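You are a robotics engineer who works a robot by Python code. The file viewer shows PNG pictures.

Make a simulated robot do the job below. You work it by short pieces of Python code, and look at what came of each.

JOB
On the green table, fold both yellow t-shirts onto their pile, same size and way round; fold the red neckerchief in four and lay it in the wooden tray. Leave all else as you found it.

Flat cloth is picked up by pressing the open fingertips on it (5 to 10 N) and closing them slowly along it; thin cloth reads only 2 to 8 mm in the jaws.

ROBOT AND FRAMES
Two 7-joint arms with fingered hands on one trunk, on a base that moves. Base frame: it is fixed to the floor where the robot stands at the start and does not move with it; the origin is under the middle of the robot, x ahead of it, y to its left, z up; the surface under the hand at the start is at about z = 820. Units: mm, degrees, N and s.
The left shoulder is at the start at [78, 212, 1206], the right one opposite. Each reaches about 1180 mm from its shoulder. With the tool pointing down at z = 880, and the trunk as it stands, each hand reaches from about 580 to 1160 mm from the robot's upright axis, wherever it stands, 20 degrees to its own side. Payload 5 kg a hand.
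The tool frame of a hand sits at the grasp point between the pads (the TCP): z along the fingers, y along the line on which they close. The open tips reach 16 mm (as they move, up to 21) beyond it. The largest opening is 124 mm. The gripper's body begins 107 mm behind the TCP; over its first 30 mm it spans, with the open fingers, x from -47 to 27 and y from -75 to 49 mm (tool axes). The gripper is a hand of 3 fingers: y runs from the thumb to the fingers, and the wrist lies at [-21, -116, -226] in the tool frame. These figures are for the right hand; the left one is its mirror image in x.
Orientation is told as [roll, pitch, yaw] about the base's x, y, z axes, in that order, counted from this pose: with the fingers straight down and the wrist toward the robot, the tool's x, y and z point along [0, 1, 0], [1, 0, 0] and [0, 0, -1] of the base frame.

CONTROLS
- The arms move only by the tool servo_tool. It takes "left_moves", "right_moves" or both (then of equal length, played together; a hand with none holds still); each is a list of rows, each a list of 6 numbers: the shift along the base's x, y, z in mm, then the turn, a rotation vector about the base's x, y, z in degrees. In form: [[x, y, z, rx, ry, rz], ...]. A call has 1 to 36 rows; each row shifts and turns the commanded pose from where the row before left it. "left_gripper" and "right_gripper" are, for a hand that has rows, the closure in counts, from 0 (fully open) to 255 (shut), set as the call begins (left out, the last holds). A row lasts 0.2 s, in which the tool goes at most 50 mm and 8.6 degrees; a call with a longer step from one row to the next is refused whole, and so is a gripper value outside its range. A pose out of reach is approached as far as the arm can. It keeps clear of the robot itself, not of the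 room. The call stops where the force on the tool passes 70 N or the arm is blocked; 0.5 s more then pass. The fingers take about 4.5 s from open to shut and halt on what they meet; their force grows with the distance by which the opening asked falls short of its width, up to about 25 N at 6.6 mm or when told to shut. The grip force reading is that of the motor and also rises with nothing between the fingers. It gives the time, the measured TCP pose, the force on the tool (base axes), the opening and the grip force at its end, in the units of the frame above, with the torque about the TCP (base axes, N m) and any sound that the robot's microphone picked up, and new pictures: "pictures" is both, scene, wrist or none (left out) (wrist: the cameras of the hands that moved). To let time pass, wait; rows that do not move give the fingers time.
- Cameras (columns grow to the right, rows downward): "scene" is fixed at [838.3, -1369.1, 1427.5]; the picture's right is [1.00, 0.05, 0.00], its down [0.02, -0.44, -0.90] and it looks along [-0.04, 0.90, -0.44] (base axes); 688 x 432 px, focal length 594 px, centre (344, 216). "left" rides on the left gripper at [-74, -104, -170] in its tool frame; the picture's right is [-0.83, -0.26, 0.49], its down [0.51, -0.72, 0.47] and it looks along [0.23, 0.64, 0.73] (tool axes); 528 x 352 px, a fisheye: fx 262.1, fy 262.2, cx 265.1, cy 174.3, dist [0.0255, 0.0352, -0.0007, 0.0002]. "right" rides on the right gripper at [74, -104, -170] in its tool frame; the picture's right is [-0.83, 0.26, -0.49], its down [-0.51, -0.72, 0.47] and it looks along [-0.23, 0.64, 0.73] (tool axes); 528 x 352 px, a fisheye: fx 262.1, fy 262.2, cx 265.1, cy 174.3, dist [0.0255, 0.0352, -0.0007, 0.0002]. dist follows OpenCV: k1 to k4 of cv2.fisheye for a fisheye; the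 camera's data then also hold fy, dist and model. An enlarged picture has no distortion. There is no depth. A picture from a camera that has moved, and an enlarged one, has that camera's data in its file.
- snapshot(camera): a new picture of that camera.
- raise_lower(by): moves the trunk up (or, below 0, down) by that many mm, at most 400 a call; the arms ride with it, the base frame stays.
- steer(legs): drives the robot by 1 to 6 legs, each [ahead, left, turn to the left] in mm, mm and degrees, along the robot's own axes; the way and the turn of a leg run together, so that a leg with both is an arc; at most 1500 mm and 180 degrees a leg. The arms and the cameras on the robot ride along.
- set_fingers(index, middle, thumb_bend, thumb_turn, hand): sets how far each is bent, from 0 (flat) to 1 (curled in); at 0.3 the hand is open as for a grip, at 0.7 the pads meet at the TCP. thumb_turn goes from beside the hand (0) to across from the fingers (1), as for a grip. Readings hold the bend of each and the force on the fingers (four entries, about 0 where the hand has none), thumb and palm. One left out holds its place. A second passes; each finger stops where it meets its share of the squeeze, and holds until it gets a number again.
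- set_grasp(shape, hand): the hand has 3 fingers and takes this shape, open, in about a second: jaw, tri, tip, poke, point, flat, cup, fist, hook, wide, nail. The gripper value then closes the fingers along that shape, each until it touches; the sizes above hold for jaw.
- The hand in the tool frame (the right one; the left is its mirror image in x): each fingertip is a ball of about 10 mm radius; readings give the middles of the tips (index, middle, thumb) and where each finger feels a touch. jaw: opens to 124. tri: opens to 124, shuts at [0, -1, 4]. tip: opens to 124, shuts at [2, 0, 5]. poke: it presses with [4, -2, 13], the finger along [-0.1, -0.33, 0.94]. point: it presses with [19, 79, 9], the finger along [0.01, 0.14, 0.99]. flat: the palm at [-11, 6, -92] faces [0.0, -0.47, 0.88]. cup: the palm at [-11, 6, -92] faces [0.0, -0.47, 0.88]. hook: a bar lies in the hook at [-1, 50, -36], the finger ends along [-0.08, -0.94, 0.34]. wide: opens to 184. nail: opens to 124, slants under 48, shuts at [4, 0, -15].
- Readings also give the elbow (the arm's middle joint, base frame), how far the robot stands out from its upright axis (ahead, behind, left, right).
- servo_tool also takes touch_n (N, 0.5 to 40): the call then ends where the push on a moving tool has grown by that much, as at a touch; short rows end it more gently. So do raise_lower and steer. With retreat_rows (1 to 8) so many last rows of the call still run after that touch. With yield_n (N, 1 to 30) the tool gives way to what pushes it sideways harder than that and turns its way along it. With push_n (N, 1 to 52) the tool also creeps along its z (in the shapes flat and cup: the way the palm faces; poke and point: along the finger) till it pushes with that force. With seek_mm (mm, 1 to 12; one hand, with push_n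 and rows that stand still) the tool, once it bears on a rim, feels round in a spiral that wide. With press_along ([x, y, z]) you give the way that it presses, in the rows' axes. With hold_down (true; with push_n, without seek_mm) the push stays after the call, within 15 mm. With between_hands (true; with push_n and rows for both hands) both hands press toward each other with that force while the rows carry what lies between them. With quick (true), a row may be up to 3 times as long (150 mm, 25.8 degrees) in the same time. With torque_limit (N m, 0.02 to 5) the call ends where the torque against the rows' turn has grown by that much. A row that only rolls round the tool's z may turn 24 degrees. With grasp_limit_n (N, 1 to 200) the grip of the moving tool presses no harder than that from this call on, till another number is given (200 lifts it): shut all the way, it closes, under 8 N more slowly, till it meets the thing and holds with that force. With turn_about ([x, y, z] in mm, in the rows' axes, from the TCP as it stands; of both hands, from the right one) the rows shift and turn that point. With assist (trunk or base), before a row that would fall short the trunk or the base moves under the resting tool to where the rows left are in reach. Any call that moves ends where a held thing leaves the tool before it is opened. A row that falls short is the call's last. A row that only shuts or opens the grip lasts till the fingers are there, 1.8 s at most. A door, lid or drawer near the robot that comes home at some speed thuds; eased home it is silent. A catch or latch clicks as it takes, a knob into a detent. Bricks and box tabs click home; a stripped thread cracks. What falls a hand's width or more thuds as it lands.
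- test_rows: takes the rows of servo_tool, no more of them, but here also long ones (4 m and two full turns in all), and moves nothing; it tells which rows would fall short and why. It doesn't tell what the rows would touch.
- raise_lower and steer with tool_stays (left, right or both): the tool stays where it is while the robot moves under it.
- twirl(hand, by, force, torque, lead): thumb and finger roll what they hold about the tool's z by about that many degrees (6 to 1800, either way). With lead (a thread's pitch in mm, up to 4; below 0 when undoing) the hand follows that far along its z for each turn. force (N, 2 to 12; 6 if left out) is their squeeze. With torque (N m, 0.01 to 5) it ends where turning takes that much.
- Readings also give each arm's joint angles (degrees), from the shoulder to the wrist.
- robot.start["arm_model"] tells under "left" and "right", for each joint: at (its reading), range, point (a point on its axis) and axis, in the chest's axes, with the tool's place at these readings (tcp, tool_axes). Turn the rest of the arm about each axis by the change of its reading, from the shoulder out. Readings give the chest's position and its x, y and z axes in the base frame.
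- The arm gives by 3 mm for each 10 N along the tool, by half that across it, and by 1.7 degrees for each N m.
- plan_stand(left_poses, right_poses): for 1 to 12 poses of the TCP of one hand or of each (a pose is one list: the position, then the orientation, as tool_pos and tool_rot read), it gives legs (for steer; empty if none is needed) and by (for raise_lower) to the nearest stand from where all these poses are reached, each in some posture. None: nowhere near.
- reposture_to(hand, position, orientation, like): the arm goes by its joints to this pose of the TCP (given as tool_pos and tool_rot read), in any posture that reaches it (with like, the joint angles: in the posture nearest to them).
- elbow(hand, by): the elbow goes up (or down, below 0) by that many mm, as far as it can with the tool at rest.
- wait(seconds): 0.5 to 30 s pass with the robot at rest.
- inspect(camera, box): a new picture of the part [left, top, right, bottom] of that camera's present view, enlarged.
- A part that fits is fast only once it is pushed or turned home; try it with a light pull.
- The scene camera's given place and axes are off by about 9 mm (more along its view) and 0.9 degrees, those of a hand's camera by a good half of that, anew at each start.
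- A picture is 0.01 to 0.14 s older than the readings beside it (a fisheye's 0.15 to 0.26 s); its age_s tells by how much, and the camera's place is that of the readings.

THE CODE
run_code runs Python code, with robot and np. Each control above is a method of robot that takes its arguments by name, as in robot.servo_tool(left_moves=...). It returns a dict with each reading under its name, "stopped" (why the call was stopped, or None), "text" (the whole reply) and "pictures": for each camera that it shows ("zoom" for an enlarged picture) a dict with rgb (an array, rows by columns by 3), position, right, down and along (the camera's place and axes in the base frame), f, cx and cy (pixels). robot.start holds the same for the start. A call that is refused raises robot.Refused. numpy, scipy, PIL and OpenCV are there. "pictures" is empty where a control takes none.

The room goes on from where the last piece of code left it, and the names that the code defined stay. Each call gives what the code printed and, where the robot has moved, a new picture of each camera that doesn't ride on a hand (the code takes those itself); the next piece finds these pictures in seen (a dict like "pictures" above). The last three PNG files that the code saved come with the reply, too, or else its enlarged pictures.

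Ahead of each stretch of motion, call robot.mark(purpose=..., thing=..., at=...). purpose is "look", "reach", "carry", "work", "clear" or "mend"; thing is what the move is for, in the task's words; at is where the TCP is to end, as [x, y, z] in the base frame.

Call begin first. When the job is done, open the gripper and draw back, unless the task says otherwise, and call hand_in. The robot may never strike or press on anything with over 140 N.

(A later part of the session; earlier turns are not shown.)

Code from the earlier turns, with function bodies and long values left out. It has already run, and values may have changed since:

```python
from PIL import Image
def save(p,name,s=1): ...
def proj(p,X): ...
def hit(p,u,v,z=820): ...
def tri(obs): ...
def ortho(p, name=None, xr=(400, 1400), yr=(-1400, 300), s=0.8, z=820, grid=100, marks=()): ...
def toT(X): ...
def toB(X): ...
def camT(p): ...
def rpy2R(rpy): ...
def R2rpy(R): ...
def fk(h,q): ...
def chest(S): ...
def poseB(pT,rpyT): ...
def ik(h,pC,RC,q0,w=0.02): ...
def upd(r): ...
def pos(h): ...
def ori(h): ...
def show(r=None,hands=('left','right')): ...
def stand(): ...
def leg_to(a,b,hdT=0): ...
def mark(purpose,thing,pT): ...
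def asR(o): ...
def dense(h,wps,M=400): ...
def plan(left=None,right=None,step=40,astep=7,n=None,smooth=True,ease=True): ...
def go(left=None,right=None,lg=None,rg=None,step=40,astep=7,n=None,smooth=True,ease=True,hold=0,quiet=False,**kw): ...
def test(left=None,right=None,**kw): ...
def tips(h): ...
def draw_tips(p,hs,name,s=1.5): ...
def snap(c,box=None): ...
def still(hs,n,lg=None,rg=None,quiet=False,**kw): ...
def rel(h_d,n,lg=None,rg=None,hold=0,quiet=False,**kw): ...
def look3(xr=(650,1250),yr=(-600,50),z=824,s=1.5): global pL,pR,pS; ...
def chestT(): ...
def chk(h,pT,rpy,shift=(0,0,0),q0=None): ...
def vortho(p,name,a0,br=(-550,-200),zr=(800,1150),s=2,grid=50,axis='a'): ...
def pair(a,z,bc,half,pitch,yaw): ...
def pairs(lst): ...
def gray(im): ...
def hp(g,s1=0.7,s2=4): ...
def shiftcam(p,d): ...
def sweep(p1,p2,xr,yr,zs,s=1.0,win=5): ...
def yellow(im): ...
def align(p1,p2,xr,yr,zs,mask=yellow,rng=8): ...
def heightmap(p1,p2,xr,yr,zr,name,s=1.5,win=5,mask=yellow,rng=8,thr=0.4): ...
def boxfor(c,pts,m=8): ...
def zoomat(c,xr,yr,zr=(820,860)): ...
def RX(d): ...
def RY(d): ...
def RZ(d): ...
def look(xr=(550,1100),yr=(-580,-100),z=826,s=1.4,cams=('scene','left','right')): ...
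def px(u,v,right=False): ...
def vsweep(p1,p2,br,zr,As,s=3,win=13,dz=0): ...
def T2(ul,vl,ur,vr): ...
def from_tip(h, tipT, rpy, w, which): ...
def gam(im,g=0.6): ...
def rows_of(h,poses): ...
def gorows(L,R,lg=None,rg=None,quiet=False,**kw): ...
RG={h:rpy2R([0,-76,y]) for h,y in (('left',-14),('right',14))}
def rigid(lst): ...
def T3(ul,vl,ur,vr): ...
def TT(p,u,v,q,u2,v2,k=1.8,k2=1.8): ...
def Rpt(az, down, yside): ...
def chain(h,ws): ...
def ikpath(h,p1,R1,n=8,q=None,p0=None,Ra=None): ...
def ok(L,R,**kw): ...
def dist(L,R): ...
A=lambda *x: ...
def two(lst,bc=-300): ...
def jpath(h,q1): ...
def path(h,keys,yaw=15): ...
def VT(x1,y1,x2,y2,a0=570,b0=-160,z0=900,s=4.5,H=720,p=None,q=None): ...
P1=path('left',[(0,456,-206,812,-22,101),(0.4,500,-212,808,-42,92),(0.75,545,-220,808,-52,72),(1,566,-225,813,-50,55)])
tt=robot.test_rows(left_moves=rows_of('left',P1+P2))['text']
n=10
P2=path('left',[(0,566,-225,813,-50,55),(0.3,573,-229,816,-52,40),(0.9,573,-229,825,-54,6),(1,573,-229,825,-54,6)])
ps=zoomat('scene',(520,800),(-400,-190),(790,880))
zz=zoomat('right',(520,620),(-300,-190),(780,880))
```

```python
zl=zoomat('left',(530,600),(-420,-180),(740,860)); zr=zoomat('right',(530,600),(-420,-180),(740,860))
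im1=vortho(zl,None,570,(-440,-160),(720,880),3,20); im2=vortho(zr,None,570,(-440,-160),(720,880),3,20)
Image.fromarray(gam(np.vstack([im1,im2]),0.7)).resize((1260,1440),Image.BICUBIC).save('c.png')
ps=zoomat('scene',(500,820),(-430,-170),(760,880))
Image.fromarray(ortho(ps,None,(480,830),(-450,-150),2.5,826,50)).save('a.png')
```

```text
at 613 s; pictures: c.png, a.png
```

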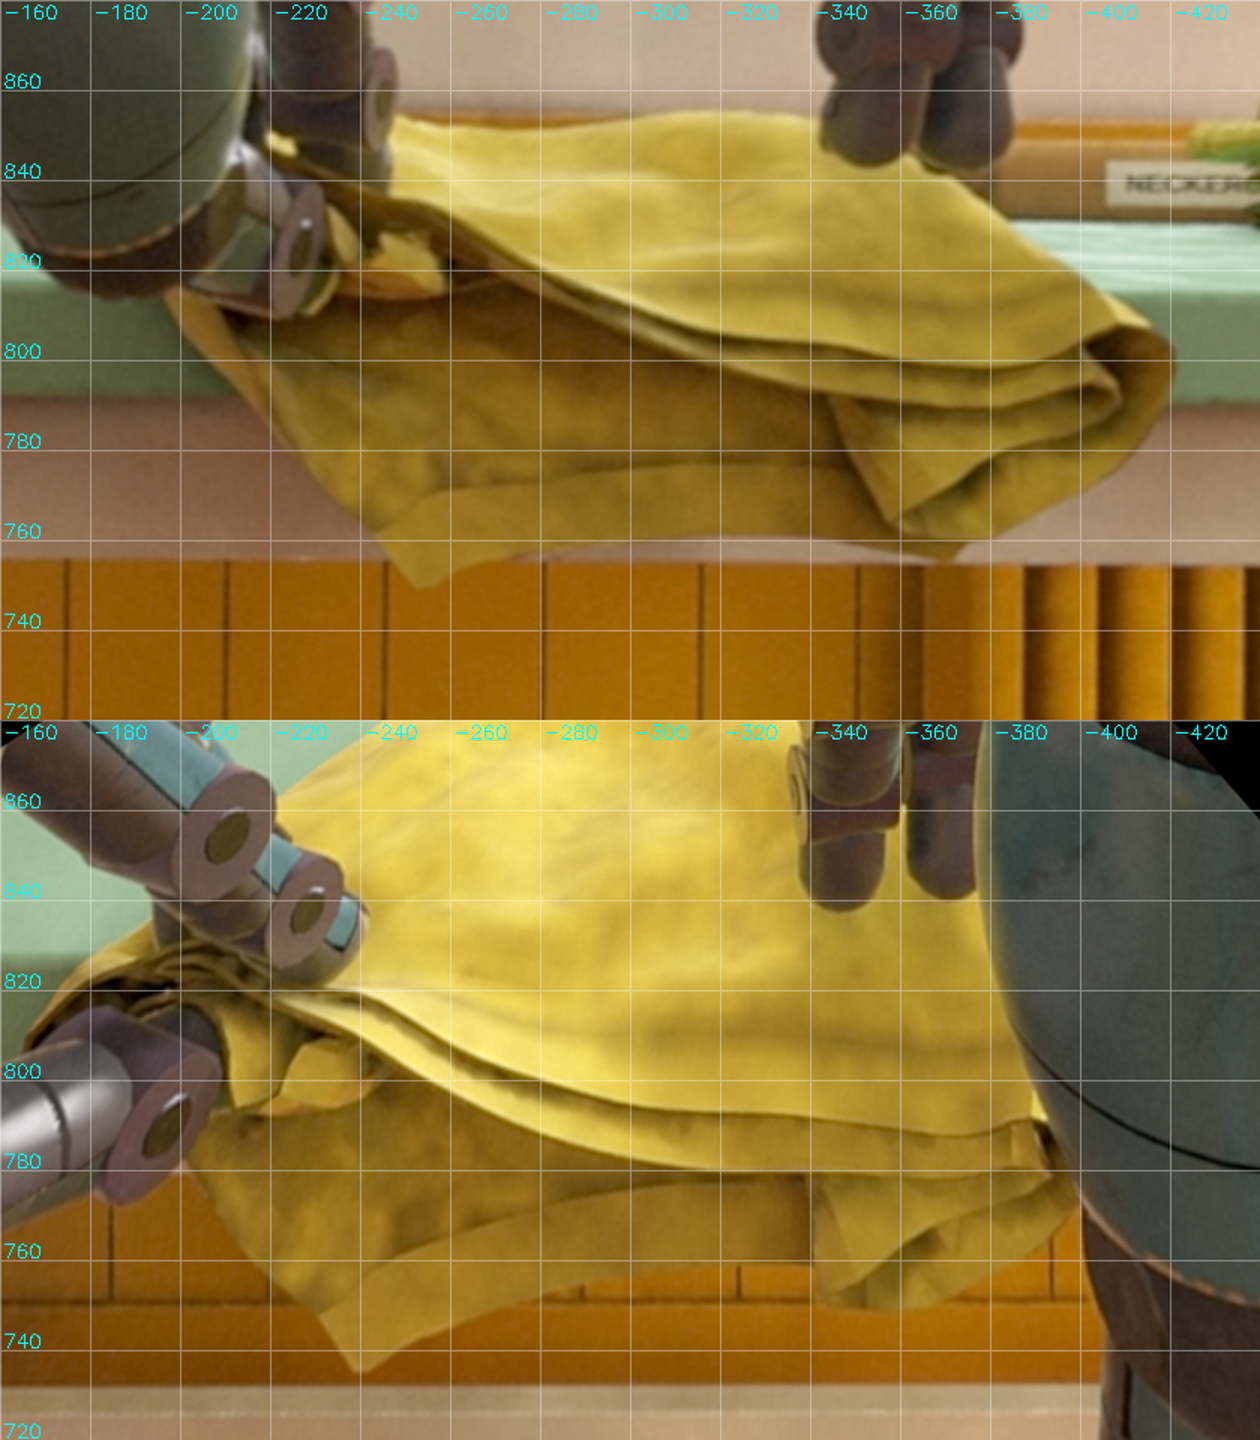

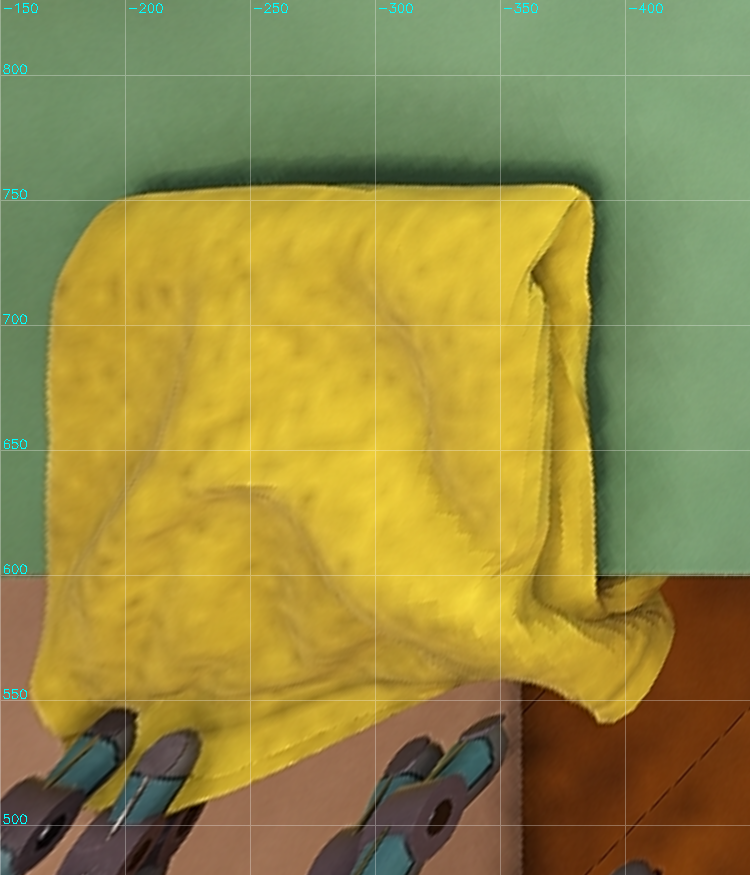

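```python
for nme,v in dict(collarL=(424,587,358,1373),flapR=(890,521,832,1293),flapRtop=(830,395,808,1175),flapL=(335,295,240,1113)).items(): print(nme,*VT(*v,z0=880))
X=np.array([570,-160-955/4.5,880-562/4.5]); print('ray R tip',zl['position'],X)
print(RG)
```

```text
collarL [ 541. -253.  761.] [0.5 0.5]
flapR [ 545. -346.  773.] [0.8 0.8]
flapRtop [ 551. -339.  795.] [2.2 2.2]
flapL [ 530. -236.  820.] [0.5 0.5]
ray R tip [ 328.75311053 -245.9760662   842.96888   ] [ 570.         -372.22222222  755.11111111]
{'left': array([[ 2.41921896e-01,  2.34735781e-01,  9.41473796e-01],
       [ 9.70295726e-01, -5.85262036e-02, -2.34735781e-01],
       [ 1.38777878e-17,  9.70295726e-01, -2.41921896e-01]]), 'right': array([[-2.41921896e-01,  2.34735781e-01,  9.41473796e-01],
       [ 9.70295726e-01,  5.85262036e-02,  2.34735781e-01],
       [-1.38777878e-17,  9.70295726e-01, -2.41921896e-01]])}
at 613 s; pictures: none, as the robot has not moved
```

```python
n=26; t=np.arange(1,n+1)/n
PL=path('left',[(0,537,-224,825,-58,2),(0.2,520,-222,808,-58,26),(0.45,503,-219,778,-60,62),(0.7,505,-218,745,-66,98),(0.85,535,-222,733,-72,120),(1,572,-227,734,-75,124)],yaw=14)
PR=path('right',[(0,450,-383,809,-22,102),(0.2,440,-383,796,-28,124),(0.45,460,-380,763,-45,124),(0.7,495,-375,740,-62,124),(0.85,535,-371,731,-72,124),(1,572,-367,733,-75,124)],yaw=14)
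tt=robot.test_rows(left_moves=rows_of('left',PL),right_moves=rows_of('right',PR))['text']; print(tt[:400])
print(np.round(PL[-1]),np.round(PR[-1]))
if 'every row is in reach' in tt:
    mark('reach','yellow t-shirt',PR[-1][:3])
    gorows(PL,PR,lg=0,rg=0,grasp_limit_n=16)
    print(tips('left'),tips('right'))
    ps=zoomat('scene',(500,800),(-400,-190),(730,880)); save(ps,'a.png',1.5)
    pl=snap('left'); pr=snap('right')
    Image.fromarray(gam(np.hstack([pl['rgb'],pr['rgb']]),0.7)).resize((1900,633),Image.BICUBIC).save('b.png')
```

```text
every row is in reach
left fingertips at the last pose, as now bent (base frame): [[458.0, -445.0, 809.0], [472.0, -424.0, 809.0], [458.0, -433.0, 790.0]]
right fingertips at the last pose, as now bent (base frame): [[430.0, -551.0, 860.0], [426.0, -576.0, 860.0], [396.0, -555.0, 742.0]]
[ 587. -231.  804.    0.  -75.  -14.] [ 587. -363.  803.    0.  -75.   14.]
t 618.5 stopped: None
  left [ 587.1 -230.   804.1] [ -0.4 -74.7 -13.6] F [-1.2  0.2 -1.3] w 116.8 gf 0.0 ff [0.1, 0.0, 0.0, 0.0, 0.1, 0.1] q [   7.   50.  -35.  107. -120.  -54.  151.] el [ 43.  81. 972.]
  right [ 587.4 -363.2  803.6] [ -0.1 -74.8  14.2] F [ 0.8 -0.1  0.6] w 117.4 gf 0.0 ff [0.0, 0.0, 0.0, 0.0, 0.1, 0.0] q [  63.   22. -110.  100.  -79.  -92.  112.] el [ 389. -845.  936.]
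[[ 607.8 -244.3  871.7]
 [ 613.1 -220.3  871.7]
 [ 571.  -226.3  734.8]] [[ 607.7 -349.2  871.8]
 [ 613.4 -373.2  871.1]
 [ 570.6 -367.6  732.5]]
at 621 s; pictures: scene, a.png, b.png
```

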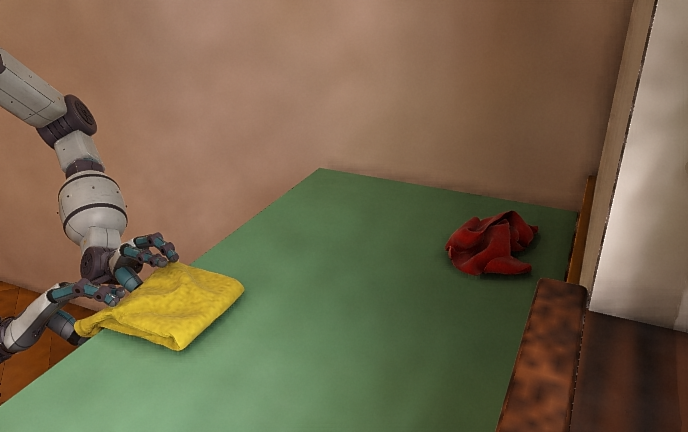

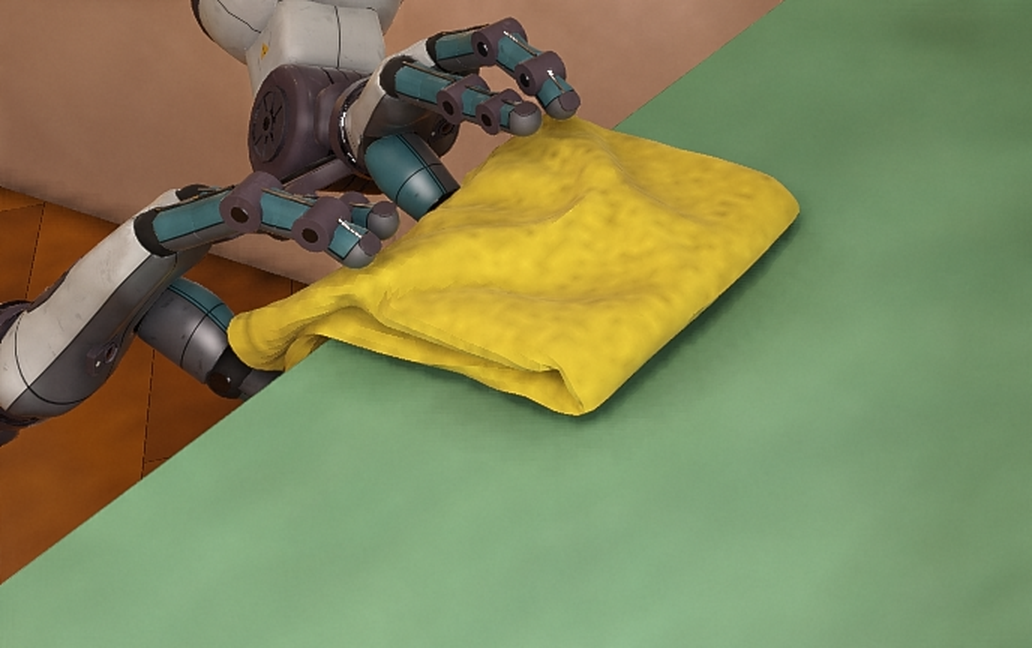

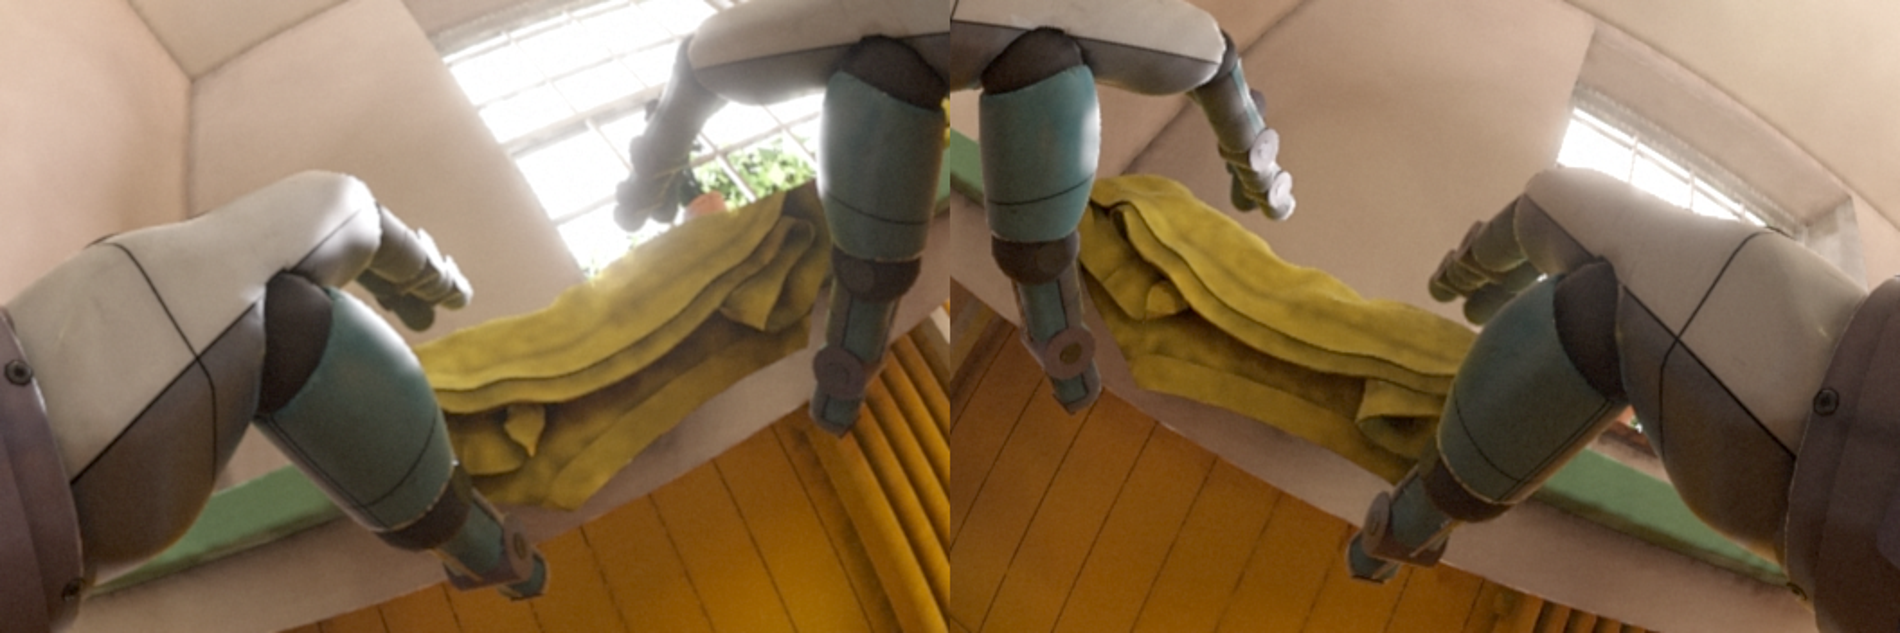

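```python
n=13; t=np.arange(1,n+1)/n
PL=path('left',[(0,571,-226,735,-75,121),(0.2,576,-228,746,-76,108),(0.55,575,-229,772,-77,83),(1,562,-229,797,-77,55)],yaw=14)
PR=path('right',[(0,571,-367,733,-75,121),(0.2,576,-366,745,-76,108),(0.55,575,-366,771,-77,83),(1,562,-366,796,-77,55)],yaw=14)
tt=robot.test_rows(left_moves=rows_of('left',PL),right_moves=rows_of('right',PR))['text']; print(tt[:100])
if 'every row is in reach' in tt:
    mark('reach','yellow t-shirt',PR[-1][:3])
    gorows(PL,PR,lg=143,rg=143)
    print(tips('left'),tips('right'))
    ps=zoomat('scene',(500,800),(-400,-190),(730,880)); save(ps,'a.png',1.5)
    zl=zoomat('left',(530,600),(-420,-180),(760,880)); zr=zoomat('right',(530,600),(-420,-180),(760,880))
    im1=vortho(zl,None,550,(-440,-160),(740,900),3,20); im2=vortho(zr,None,550,(-440,-160),(740,900),3,20)
    Image.fromarray(gam(np.vstack([im1,im2]),0.7)).save('c.png')
```

```text
every row is in reach
left fingertips at the last pose, as now bent (base frame): [[450.0, -445.0, 9
t 625.9 stopped: stopped in row 10 (left hand): the held thing left the tool; the commanded pose is now the measured one
  left [ 577.1 -230.9  827.7] [  0.3 -77.2 -14.2] F [-1.  -0.2 -1.1] w 51.8 gf 0.0 ff [0.1, 0.1, 0.1, 0.0, 0.0, 0.0] q [   6.   51.  -35.  109. -120.  -56.  150.] el [ 38.  87. 980.]
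  right [ 576.8 -364.8  825.8] [  1.7 -77.1  12.1] F [ 0.7 -0.3  0.6] w 39.1 gf 3.0 ff [0.0, 0.0, 0.0, 0.1, 0.0, 0.1] q [  63.   22. -110.  102.  -81.  -94.  110.] el [ 390. -848.  939.]
[[ 587.8 -242.1  862. ]
 [ 594.1 -219.   862.8]
 [ 572.4 -230.4  788.5]] [[ 584.2 -354.1  851.2]
 [ 590.7 -378.3  853.3]
 [ 572.9 -363.6  799.1]]
at 626 s; pictures: scene, a.png, c.png
```

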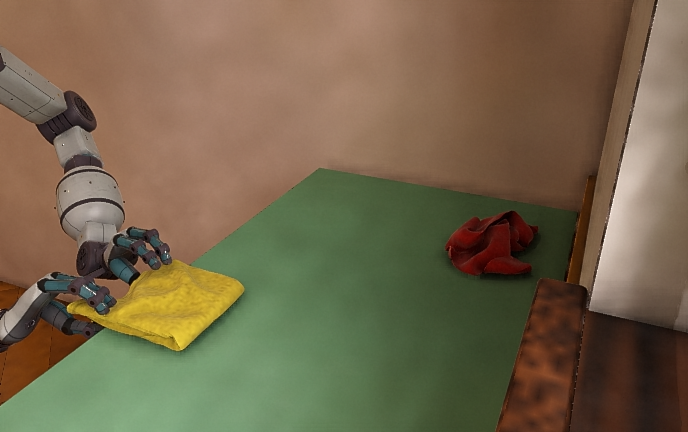

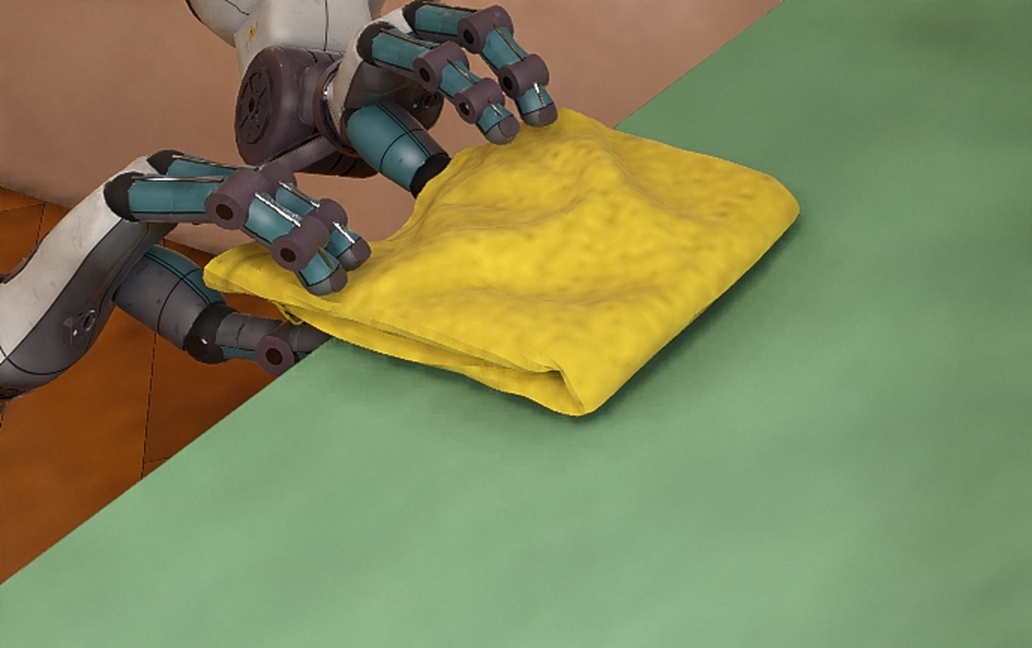

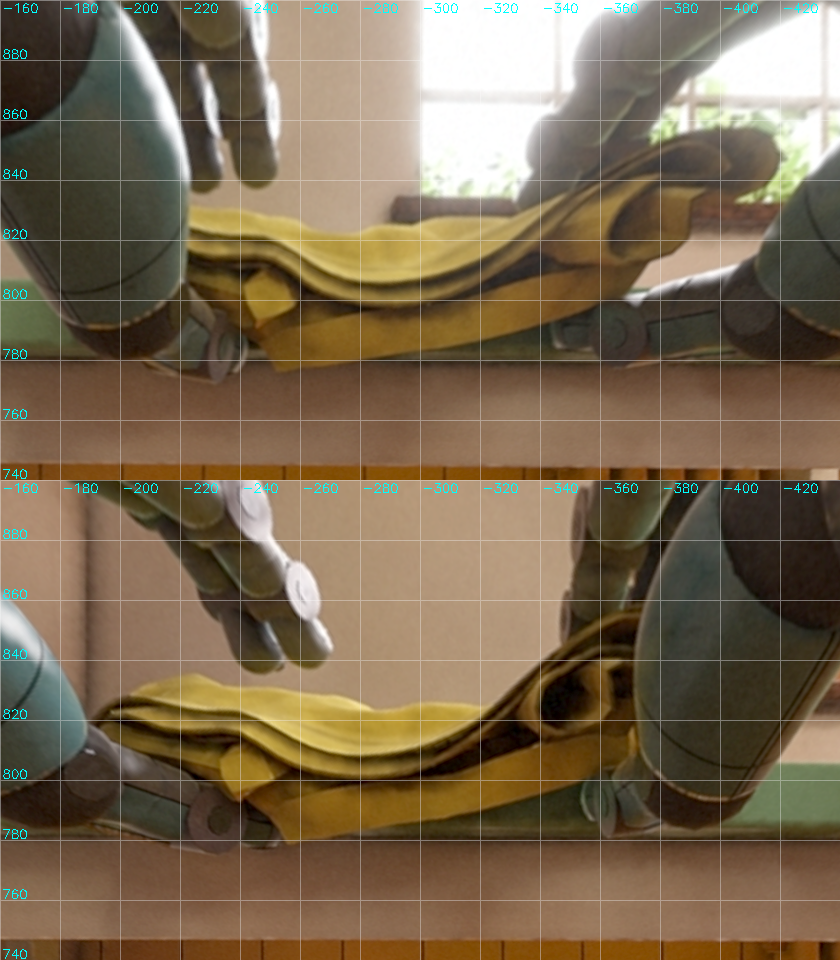

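```python
L=[[567,-229,830,0,-76,-14]]; R=[[567,-366,830,0,-76,14]]
if ok(L,R):
    mark('reach','yellow t-shirt',R[-1][:3])
    go(L,R,lg=255,rg=255,n=5,hold=6,grasp_limit_n=16)
    print(tips('left'),tips('right'))
    ps=zoomat('scene',(500,800),(-400,-190),(730,880)); save(ps,'a.png',1.5)
    zl=zoomat('left',(530,600),(-420,-180),(760,880)); zr=zoomat('right',(530,600),(-420,-180),(760,880))
    im1=vortho(zl,None,550,(-440,-160),(760,900),3,20); im2=vortho(zr,None,550,(-440,-160),(760,900),3,20)
    Image.fromarray(gam(np.vstack([im1,im2]),0.7)).save('c.png')
```

```text
t 628.8 stopped: None
  left [ 567.3 -229.3  829.9] [ -0.6 -76.  -13.3] F [-0.6 -0.3  0.2] w 0.0 gf 16.3 ff [0.0, 0.0, 0.0, 0.0, 0.1, 0.1] q [   4.   52.  -34.  111. -119.  -55.  149.] el [ 32.  93. 989.]
  right [ 567.8 -366.2  829.6] [  0.8 -76.2  13. ] F [0.9 0.1 0.9] w 12.1 gf 15.8 ff [0.1, 0.0, 0.0, 0.0, 0.0, 0.0] q [  63.   23. -110.  104.  -81.  -94.  108.] el [ 388. -852.  939.]
[[ 573.5 -238.8  837.4]
 [ 578.1 -216.9  835.4]
 [ 569.7 -229.5  814.9]] [[ 572.1 -355.7  840.7]
 [ 578.7 -378.7  839.7]
 [ 566.9 -365.4  816.7]]
at 629 s; pictures: scene, a.png, c.png
```

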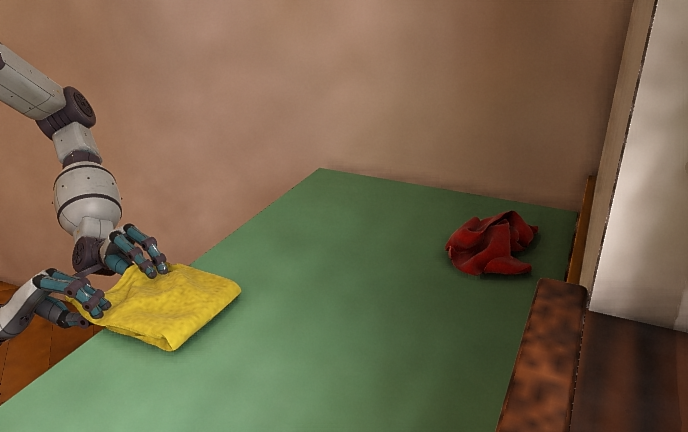

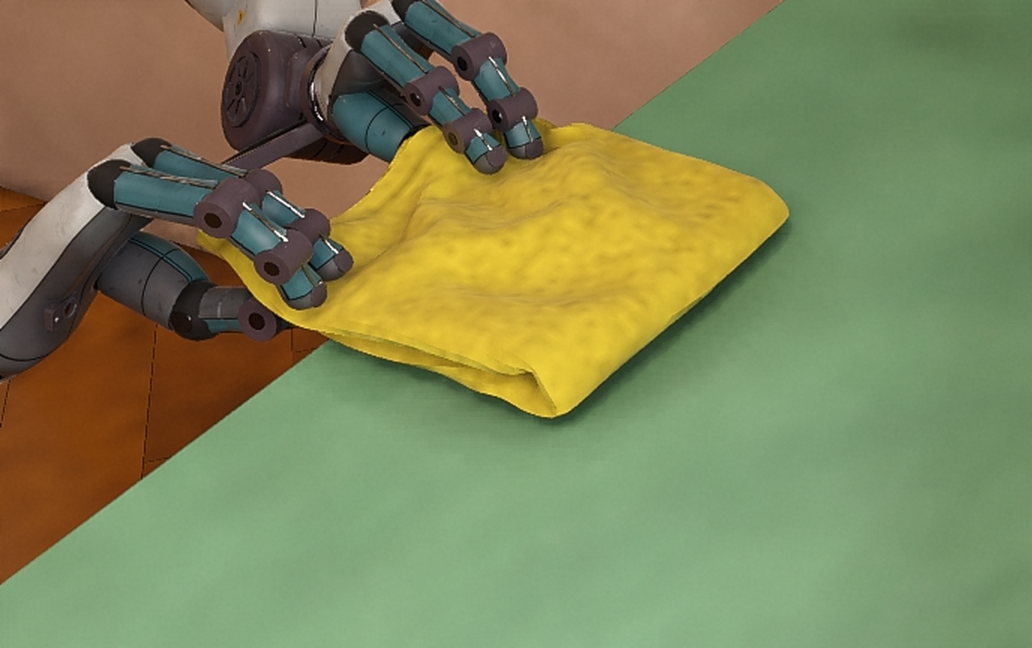

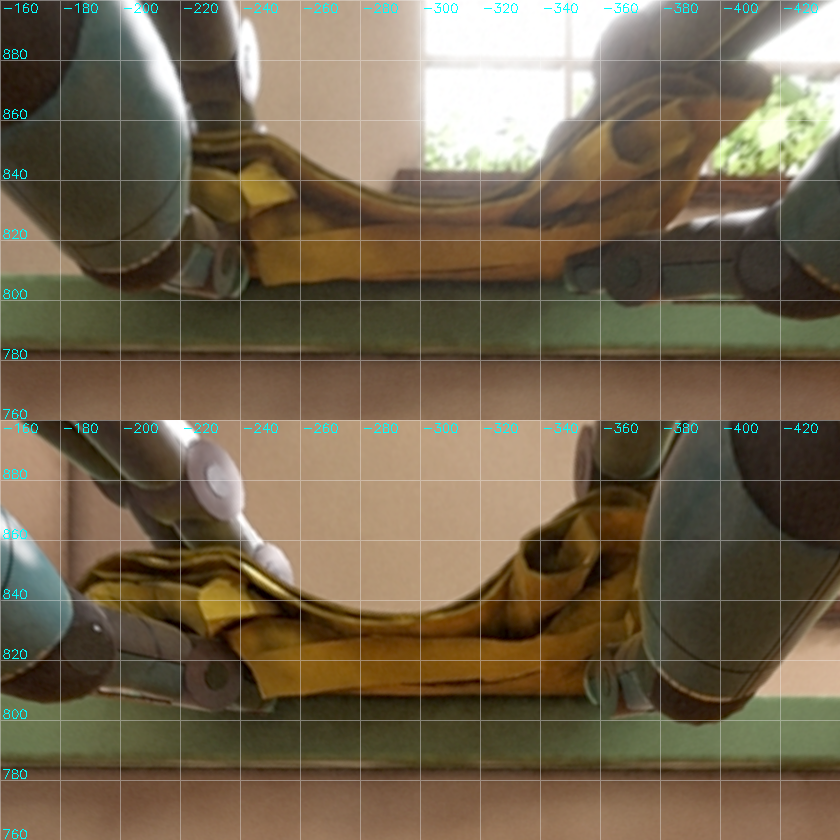

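```python
bc=-298
L,R=rigid([(570,bc,890,-64,0,70),(615,bc,975,-45,0,71),(665,bc-10,1050,-28,0,72),(680,-390,1110,-20,0,72)])
if ok(L,R):
    mark('carry','yellow t-shirt',R[-1][0])
    go(L,R,step=28)
    ps=zoomat('scene',(620,760),(-520,-270),(860,1160)); save(ps,'a.png',1.5)
    pl=snap('left'); pr=snap('right')
    Image.fromarray(gam(np.hstack([pl['rgb'],pr['rgb']]),0.7)).resize((1900,633),Image.BICUBIC).save('b.png')
    zl=zoomat('left',(660,700),(-510,-270),(880,1150)); zr=zoomat('right',(660,700),(-510,-270),(880,1150))
    im1=vortho(zl,None,680,(-530,-250),(860,1160),2,20); im2=vortho(zr,None,680,(-530,-250),(860,1160),2,20); im3=vortho(ps,None,690,(-530,-250),(860,1160),2,20)
    Image.fromarray(gam(np.hstack([im1,im2,im3]),0.7)).save('c.png')
```

```text
t 632.5 stopped: None
  left [ 679.7 -317.8 1109.8] [-12.2 -20.5  -3.8] F [-0.7 -1.7 -0.7] w 0.0 gf 15.3 ff [0.0, 0.0, 0.0, 0.0, 0.0, 0.0] q [ 61.  56. -34. 137.  36. -74.  60.] el [ 300.  114. 1090.]
  right [ 679.1 -462.  1111.1] [ 12.4 -20.4   3.9] F [ 0.1  1.4 -0.3] w 5.4 gf 16.1 ff [0.1, 0.0, 0.0, 0.1, 0.0, 0.1] q [ 86.  38. -66. 134.  25. -88.  79.] el [ 467. -962. 1132.]
at 633 s; pictures: scene, a.png, b.png, c.png
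```

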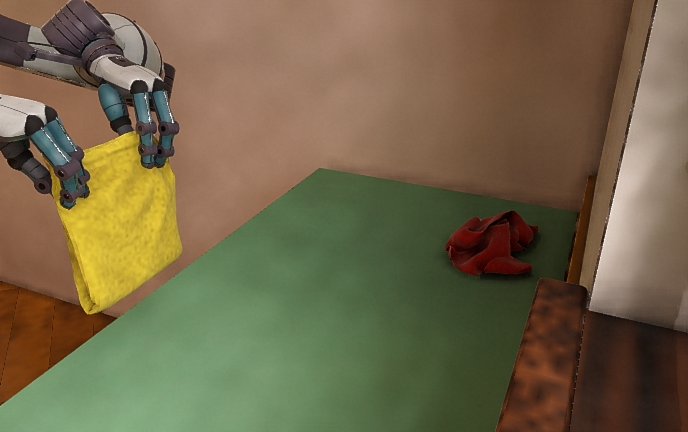

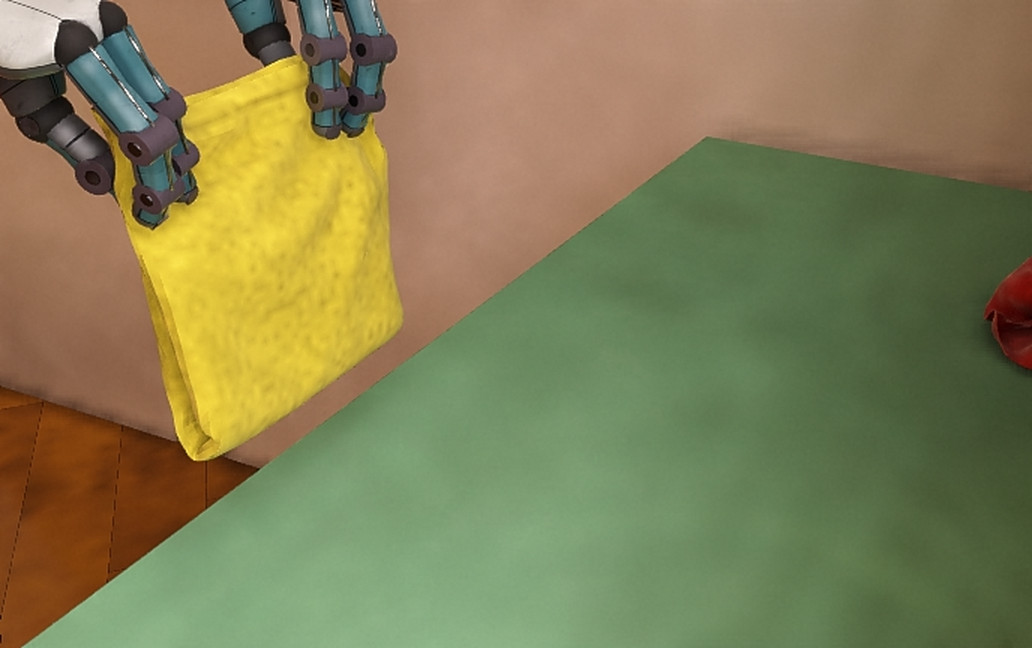

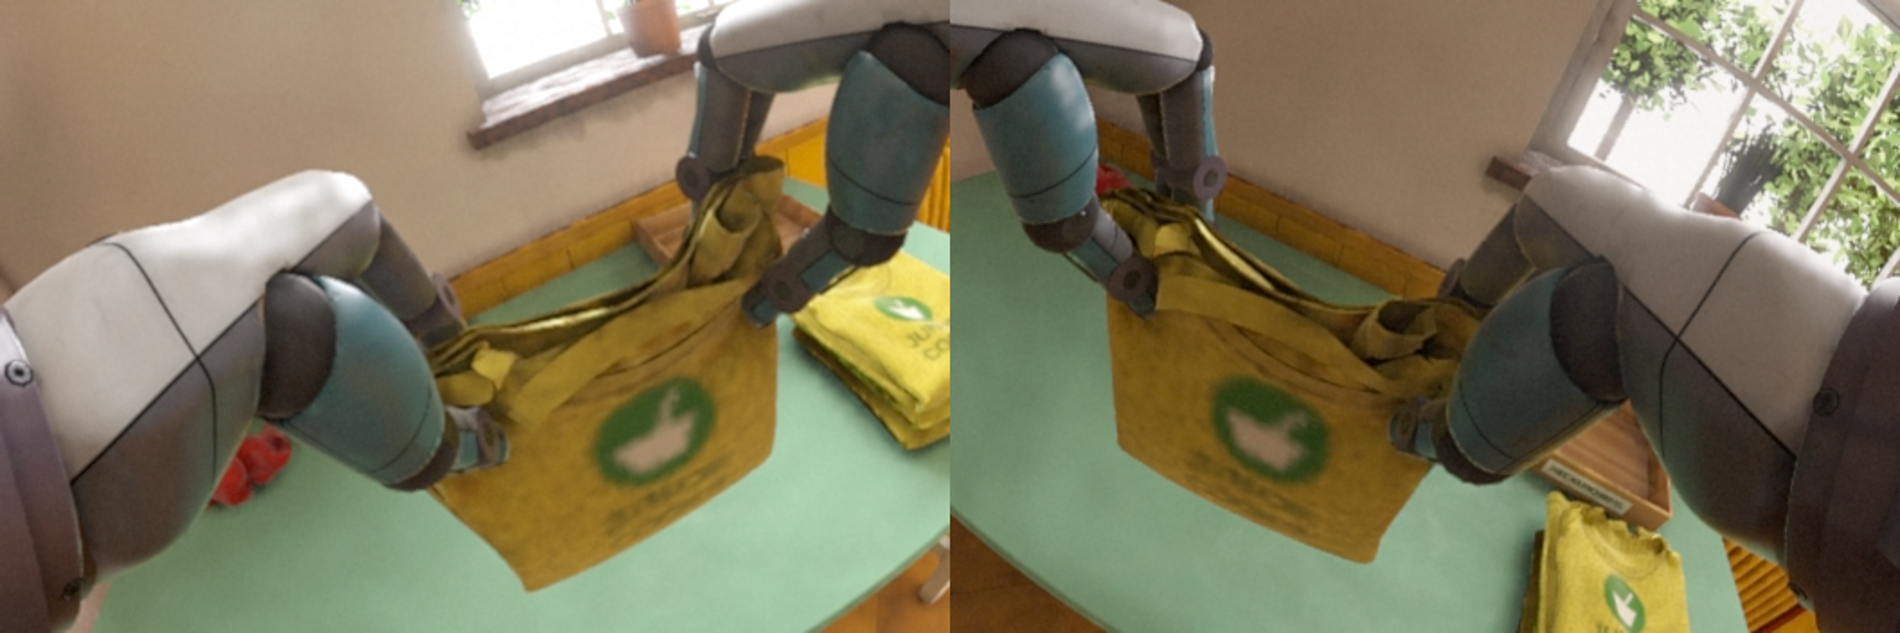

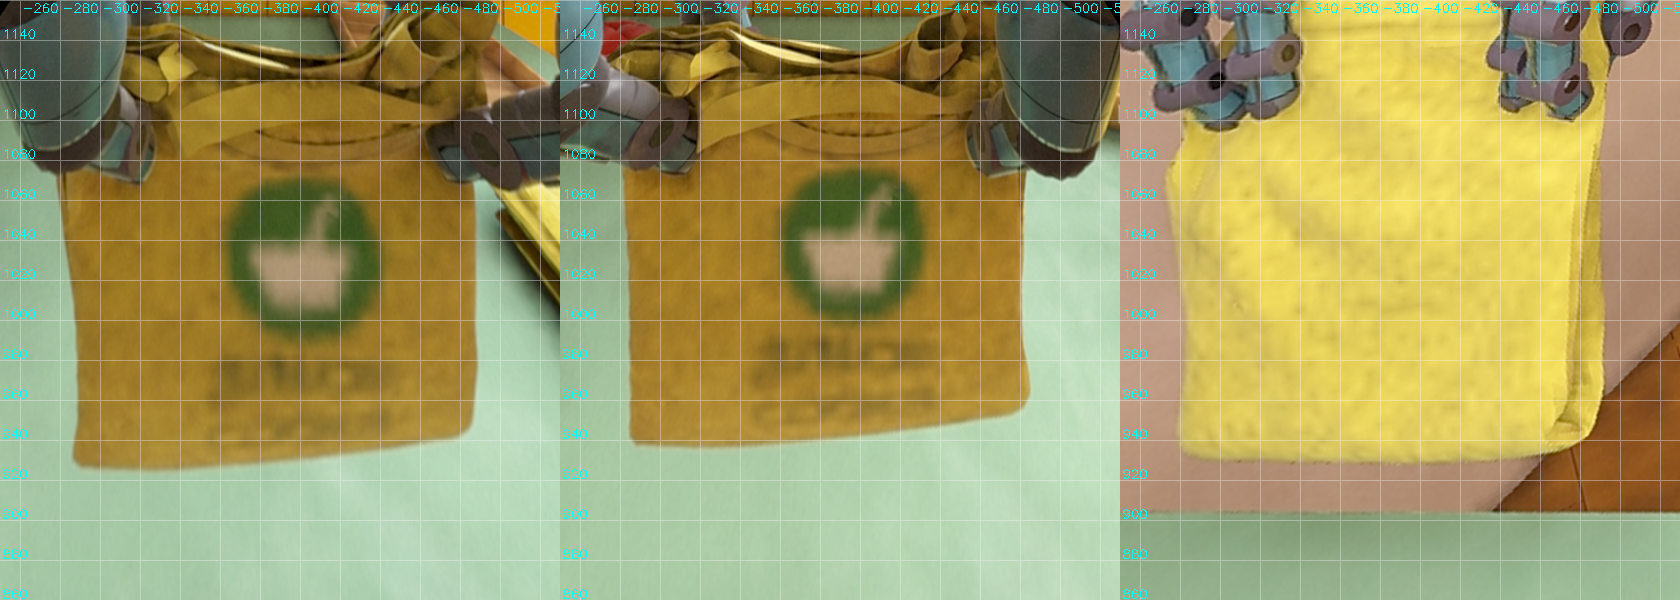

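```python
L,R=rigid([(668,-570,1112,-13,-3,72),(655,-745,1100,-4,-5,72),(654,-759,1085,0,-5,72)])
if ok(L,R):
    mark('carry','yellow t-shirt',R[-1][0])
    go(L,R,step=26,hold=2)
    pl=snap('left'); pr=snap('right')
    Image.fromarray(gam(np.hstack([pl['rgb'],pr['rgb']]),0.8)).resize((1900,633),Image.BICUBIC).save('b.png')
    zl=zoomat('left',(620,700),(-900,-620),(820,950)); zr=zoomat('right',(620,700),(-900,-620),(820,950))
    im1=ortho(zl,None,(580,780),(-900,-620),2.6,878,20); im2=ortho(zr,None,(580,780),(-900,-620),2.6,878,20)
    Image.fromarray(gam(np.hstack([im1,im2]),0.8)).save('c.png')
    print(zl['position'],zr['position'])
```

```text
t 637.2 stopped: None
  left [ 659.9 -687.7 1084.9] [-13.8  -0.2  -8.2] F [-0.6 -1.4 -0.6] w 0.0 gf 16.5 ff [0.0, 0.0, 0.1, 0.0, 0.1, 0.1] q [ 86.  12. -63. 114.  37. -98.  77.] el [ 533. -202. 1099.]
  right [ 647.7 -830.8 1084. ] [13.4 -0.2 -1.5] F [ 0.2  0.7 -0.3] w 2.9 gf 16.2 ff [0.1, 0.1, 0.0, 0.0, 0.1, 0.0] q [ 78.  84. -53. 127.  70. -60.  53.] el [  178. -1169.  1266.]
[ 552.7065463  -703.10323063 1268.70148   ] [ 541.78206356 -802.18535206 1265.70472   ]
at 639 s; pictures: scene, b.png, c.png
```

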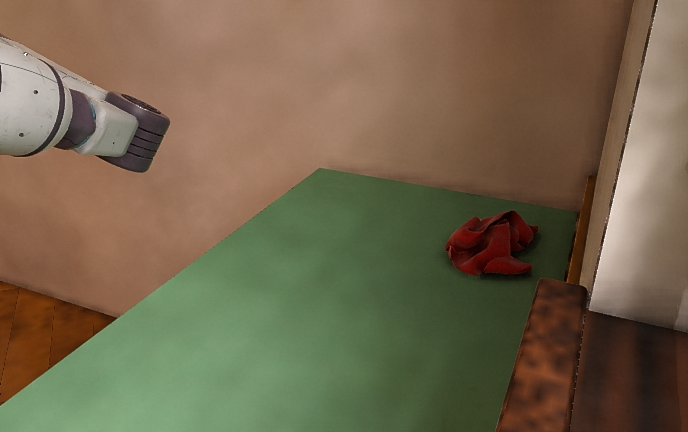

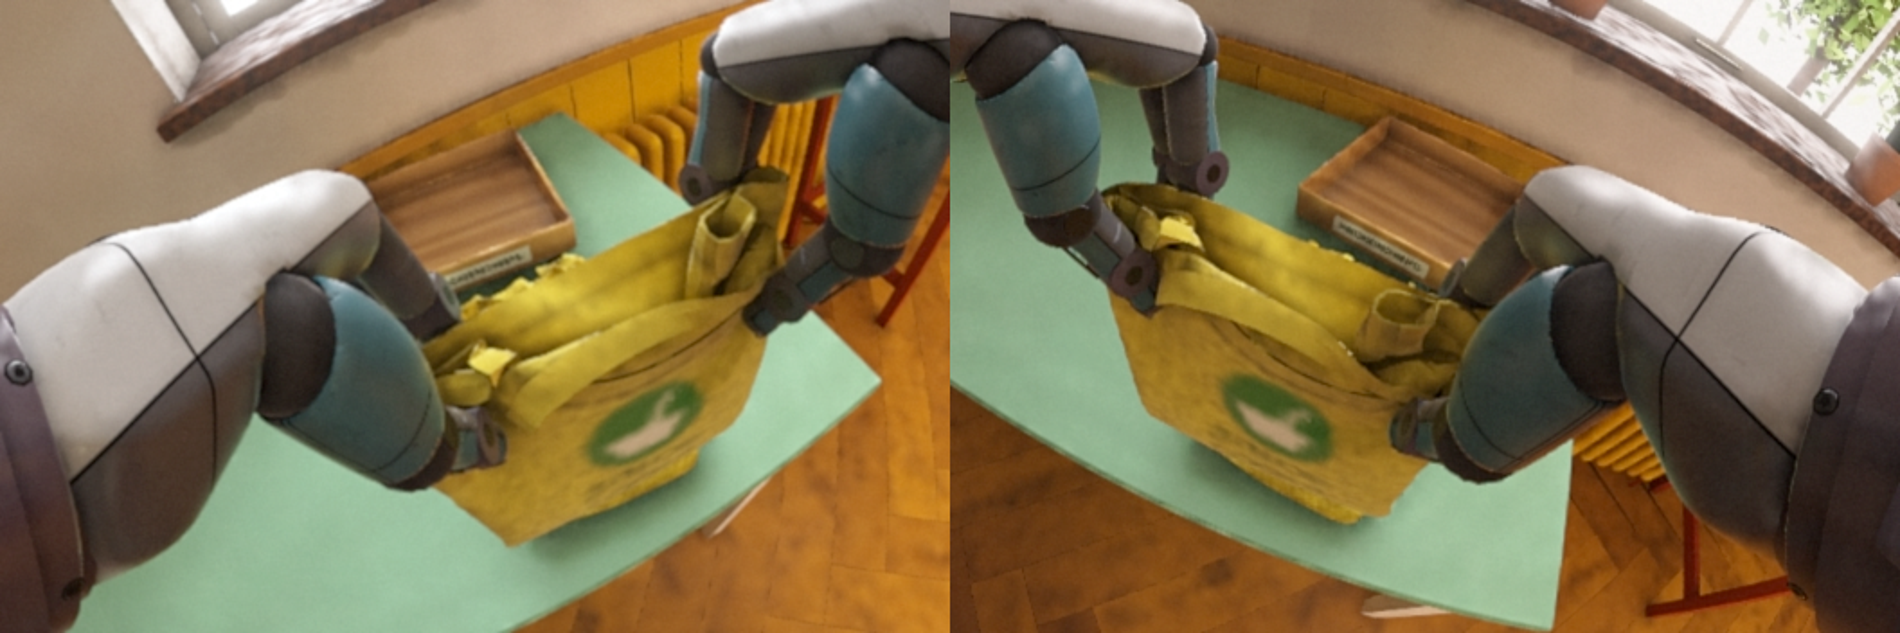

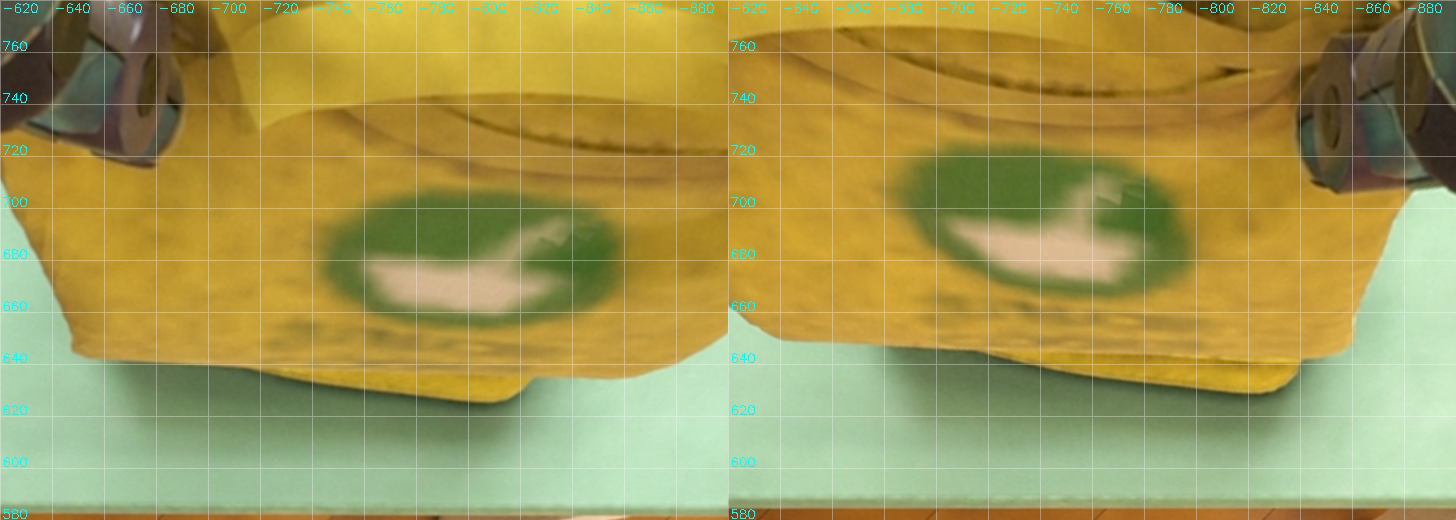

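```python
L,R=rigid([(665,-764,1054,2,-5,72),(720,-769,1036,10,-5,72),(781,-774,996,20,-5,72),(816,-777,948,28,-5,72),(828,-778,917,33,-5,72)])
if ok(L,R):
    mark('carry','yellow t-shirt',R[-1][0])
    go(L,R,step=16,hold=2)
    pl=snap('left'); pr=snap('right')
    Image.fromarray(gam(np.hstack([pl['rgb'],pr['rgb']]),0.8)).resize((1900,633),Image.BICUBIC).save('b.png')
    zl=zoomat('left',(620,900),(-900,-620),(860,920)); zr=zoomat('right',(620,900),(-900,-620),(860,920))
    im1=ortho(zl,None,(600,960),(-920,-620),2.4,900,20); im2=ortho(zr,None,(600,960),(-920,-620),2.4,900,20)
    Image.fromarray(gam(np.hstack([im1,im2]),0.9)).save('c.png')
    print(zl['position'],zr['position'])
```

```text
t 643.5 stopped: None
  left [ 834.7 -706.   917.8] [-15.5  32.2  -9.3] F [-0.2 -1.5  0.5] w 0.0 gf 16.0 ff [0.0, 0.0, 0.0, 0.0, 0.0, 0.1] q [ 89.  -2. -61.  54.  60. -86.  48.] el [ 545. -322. 1118.]
  right [ 821.5 -849.6  918.4] [15.6 32.2 -1.3] F [ 0.6  0.9 -0.4] w 2.7 gf 15.5 ff [0.0, 0.0, 0.1, 0.1, 0.0, 0.0] q [ 85.  50. -62.  73.  82. -82.  29.] el [  406. -1042.  1156.]
[ 841.26272363 -732.70887277 1128.77804   ] [ 829.55689295 -831.61301234 1128.59402   ]
at 644 s; pictures: scene, b.png, c.png
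```

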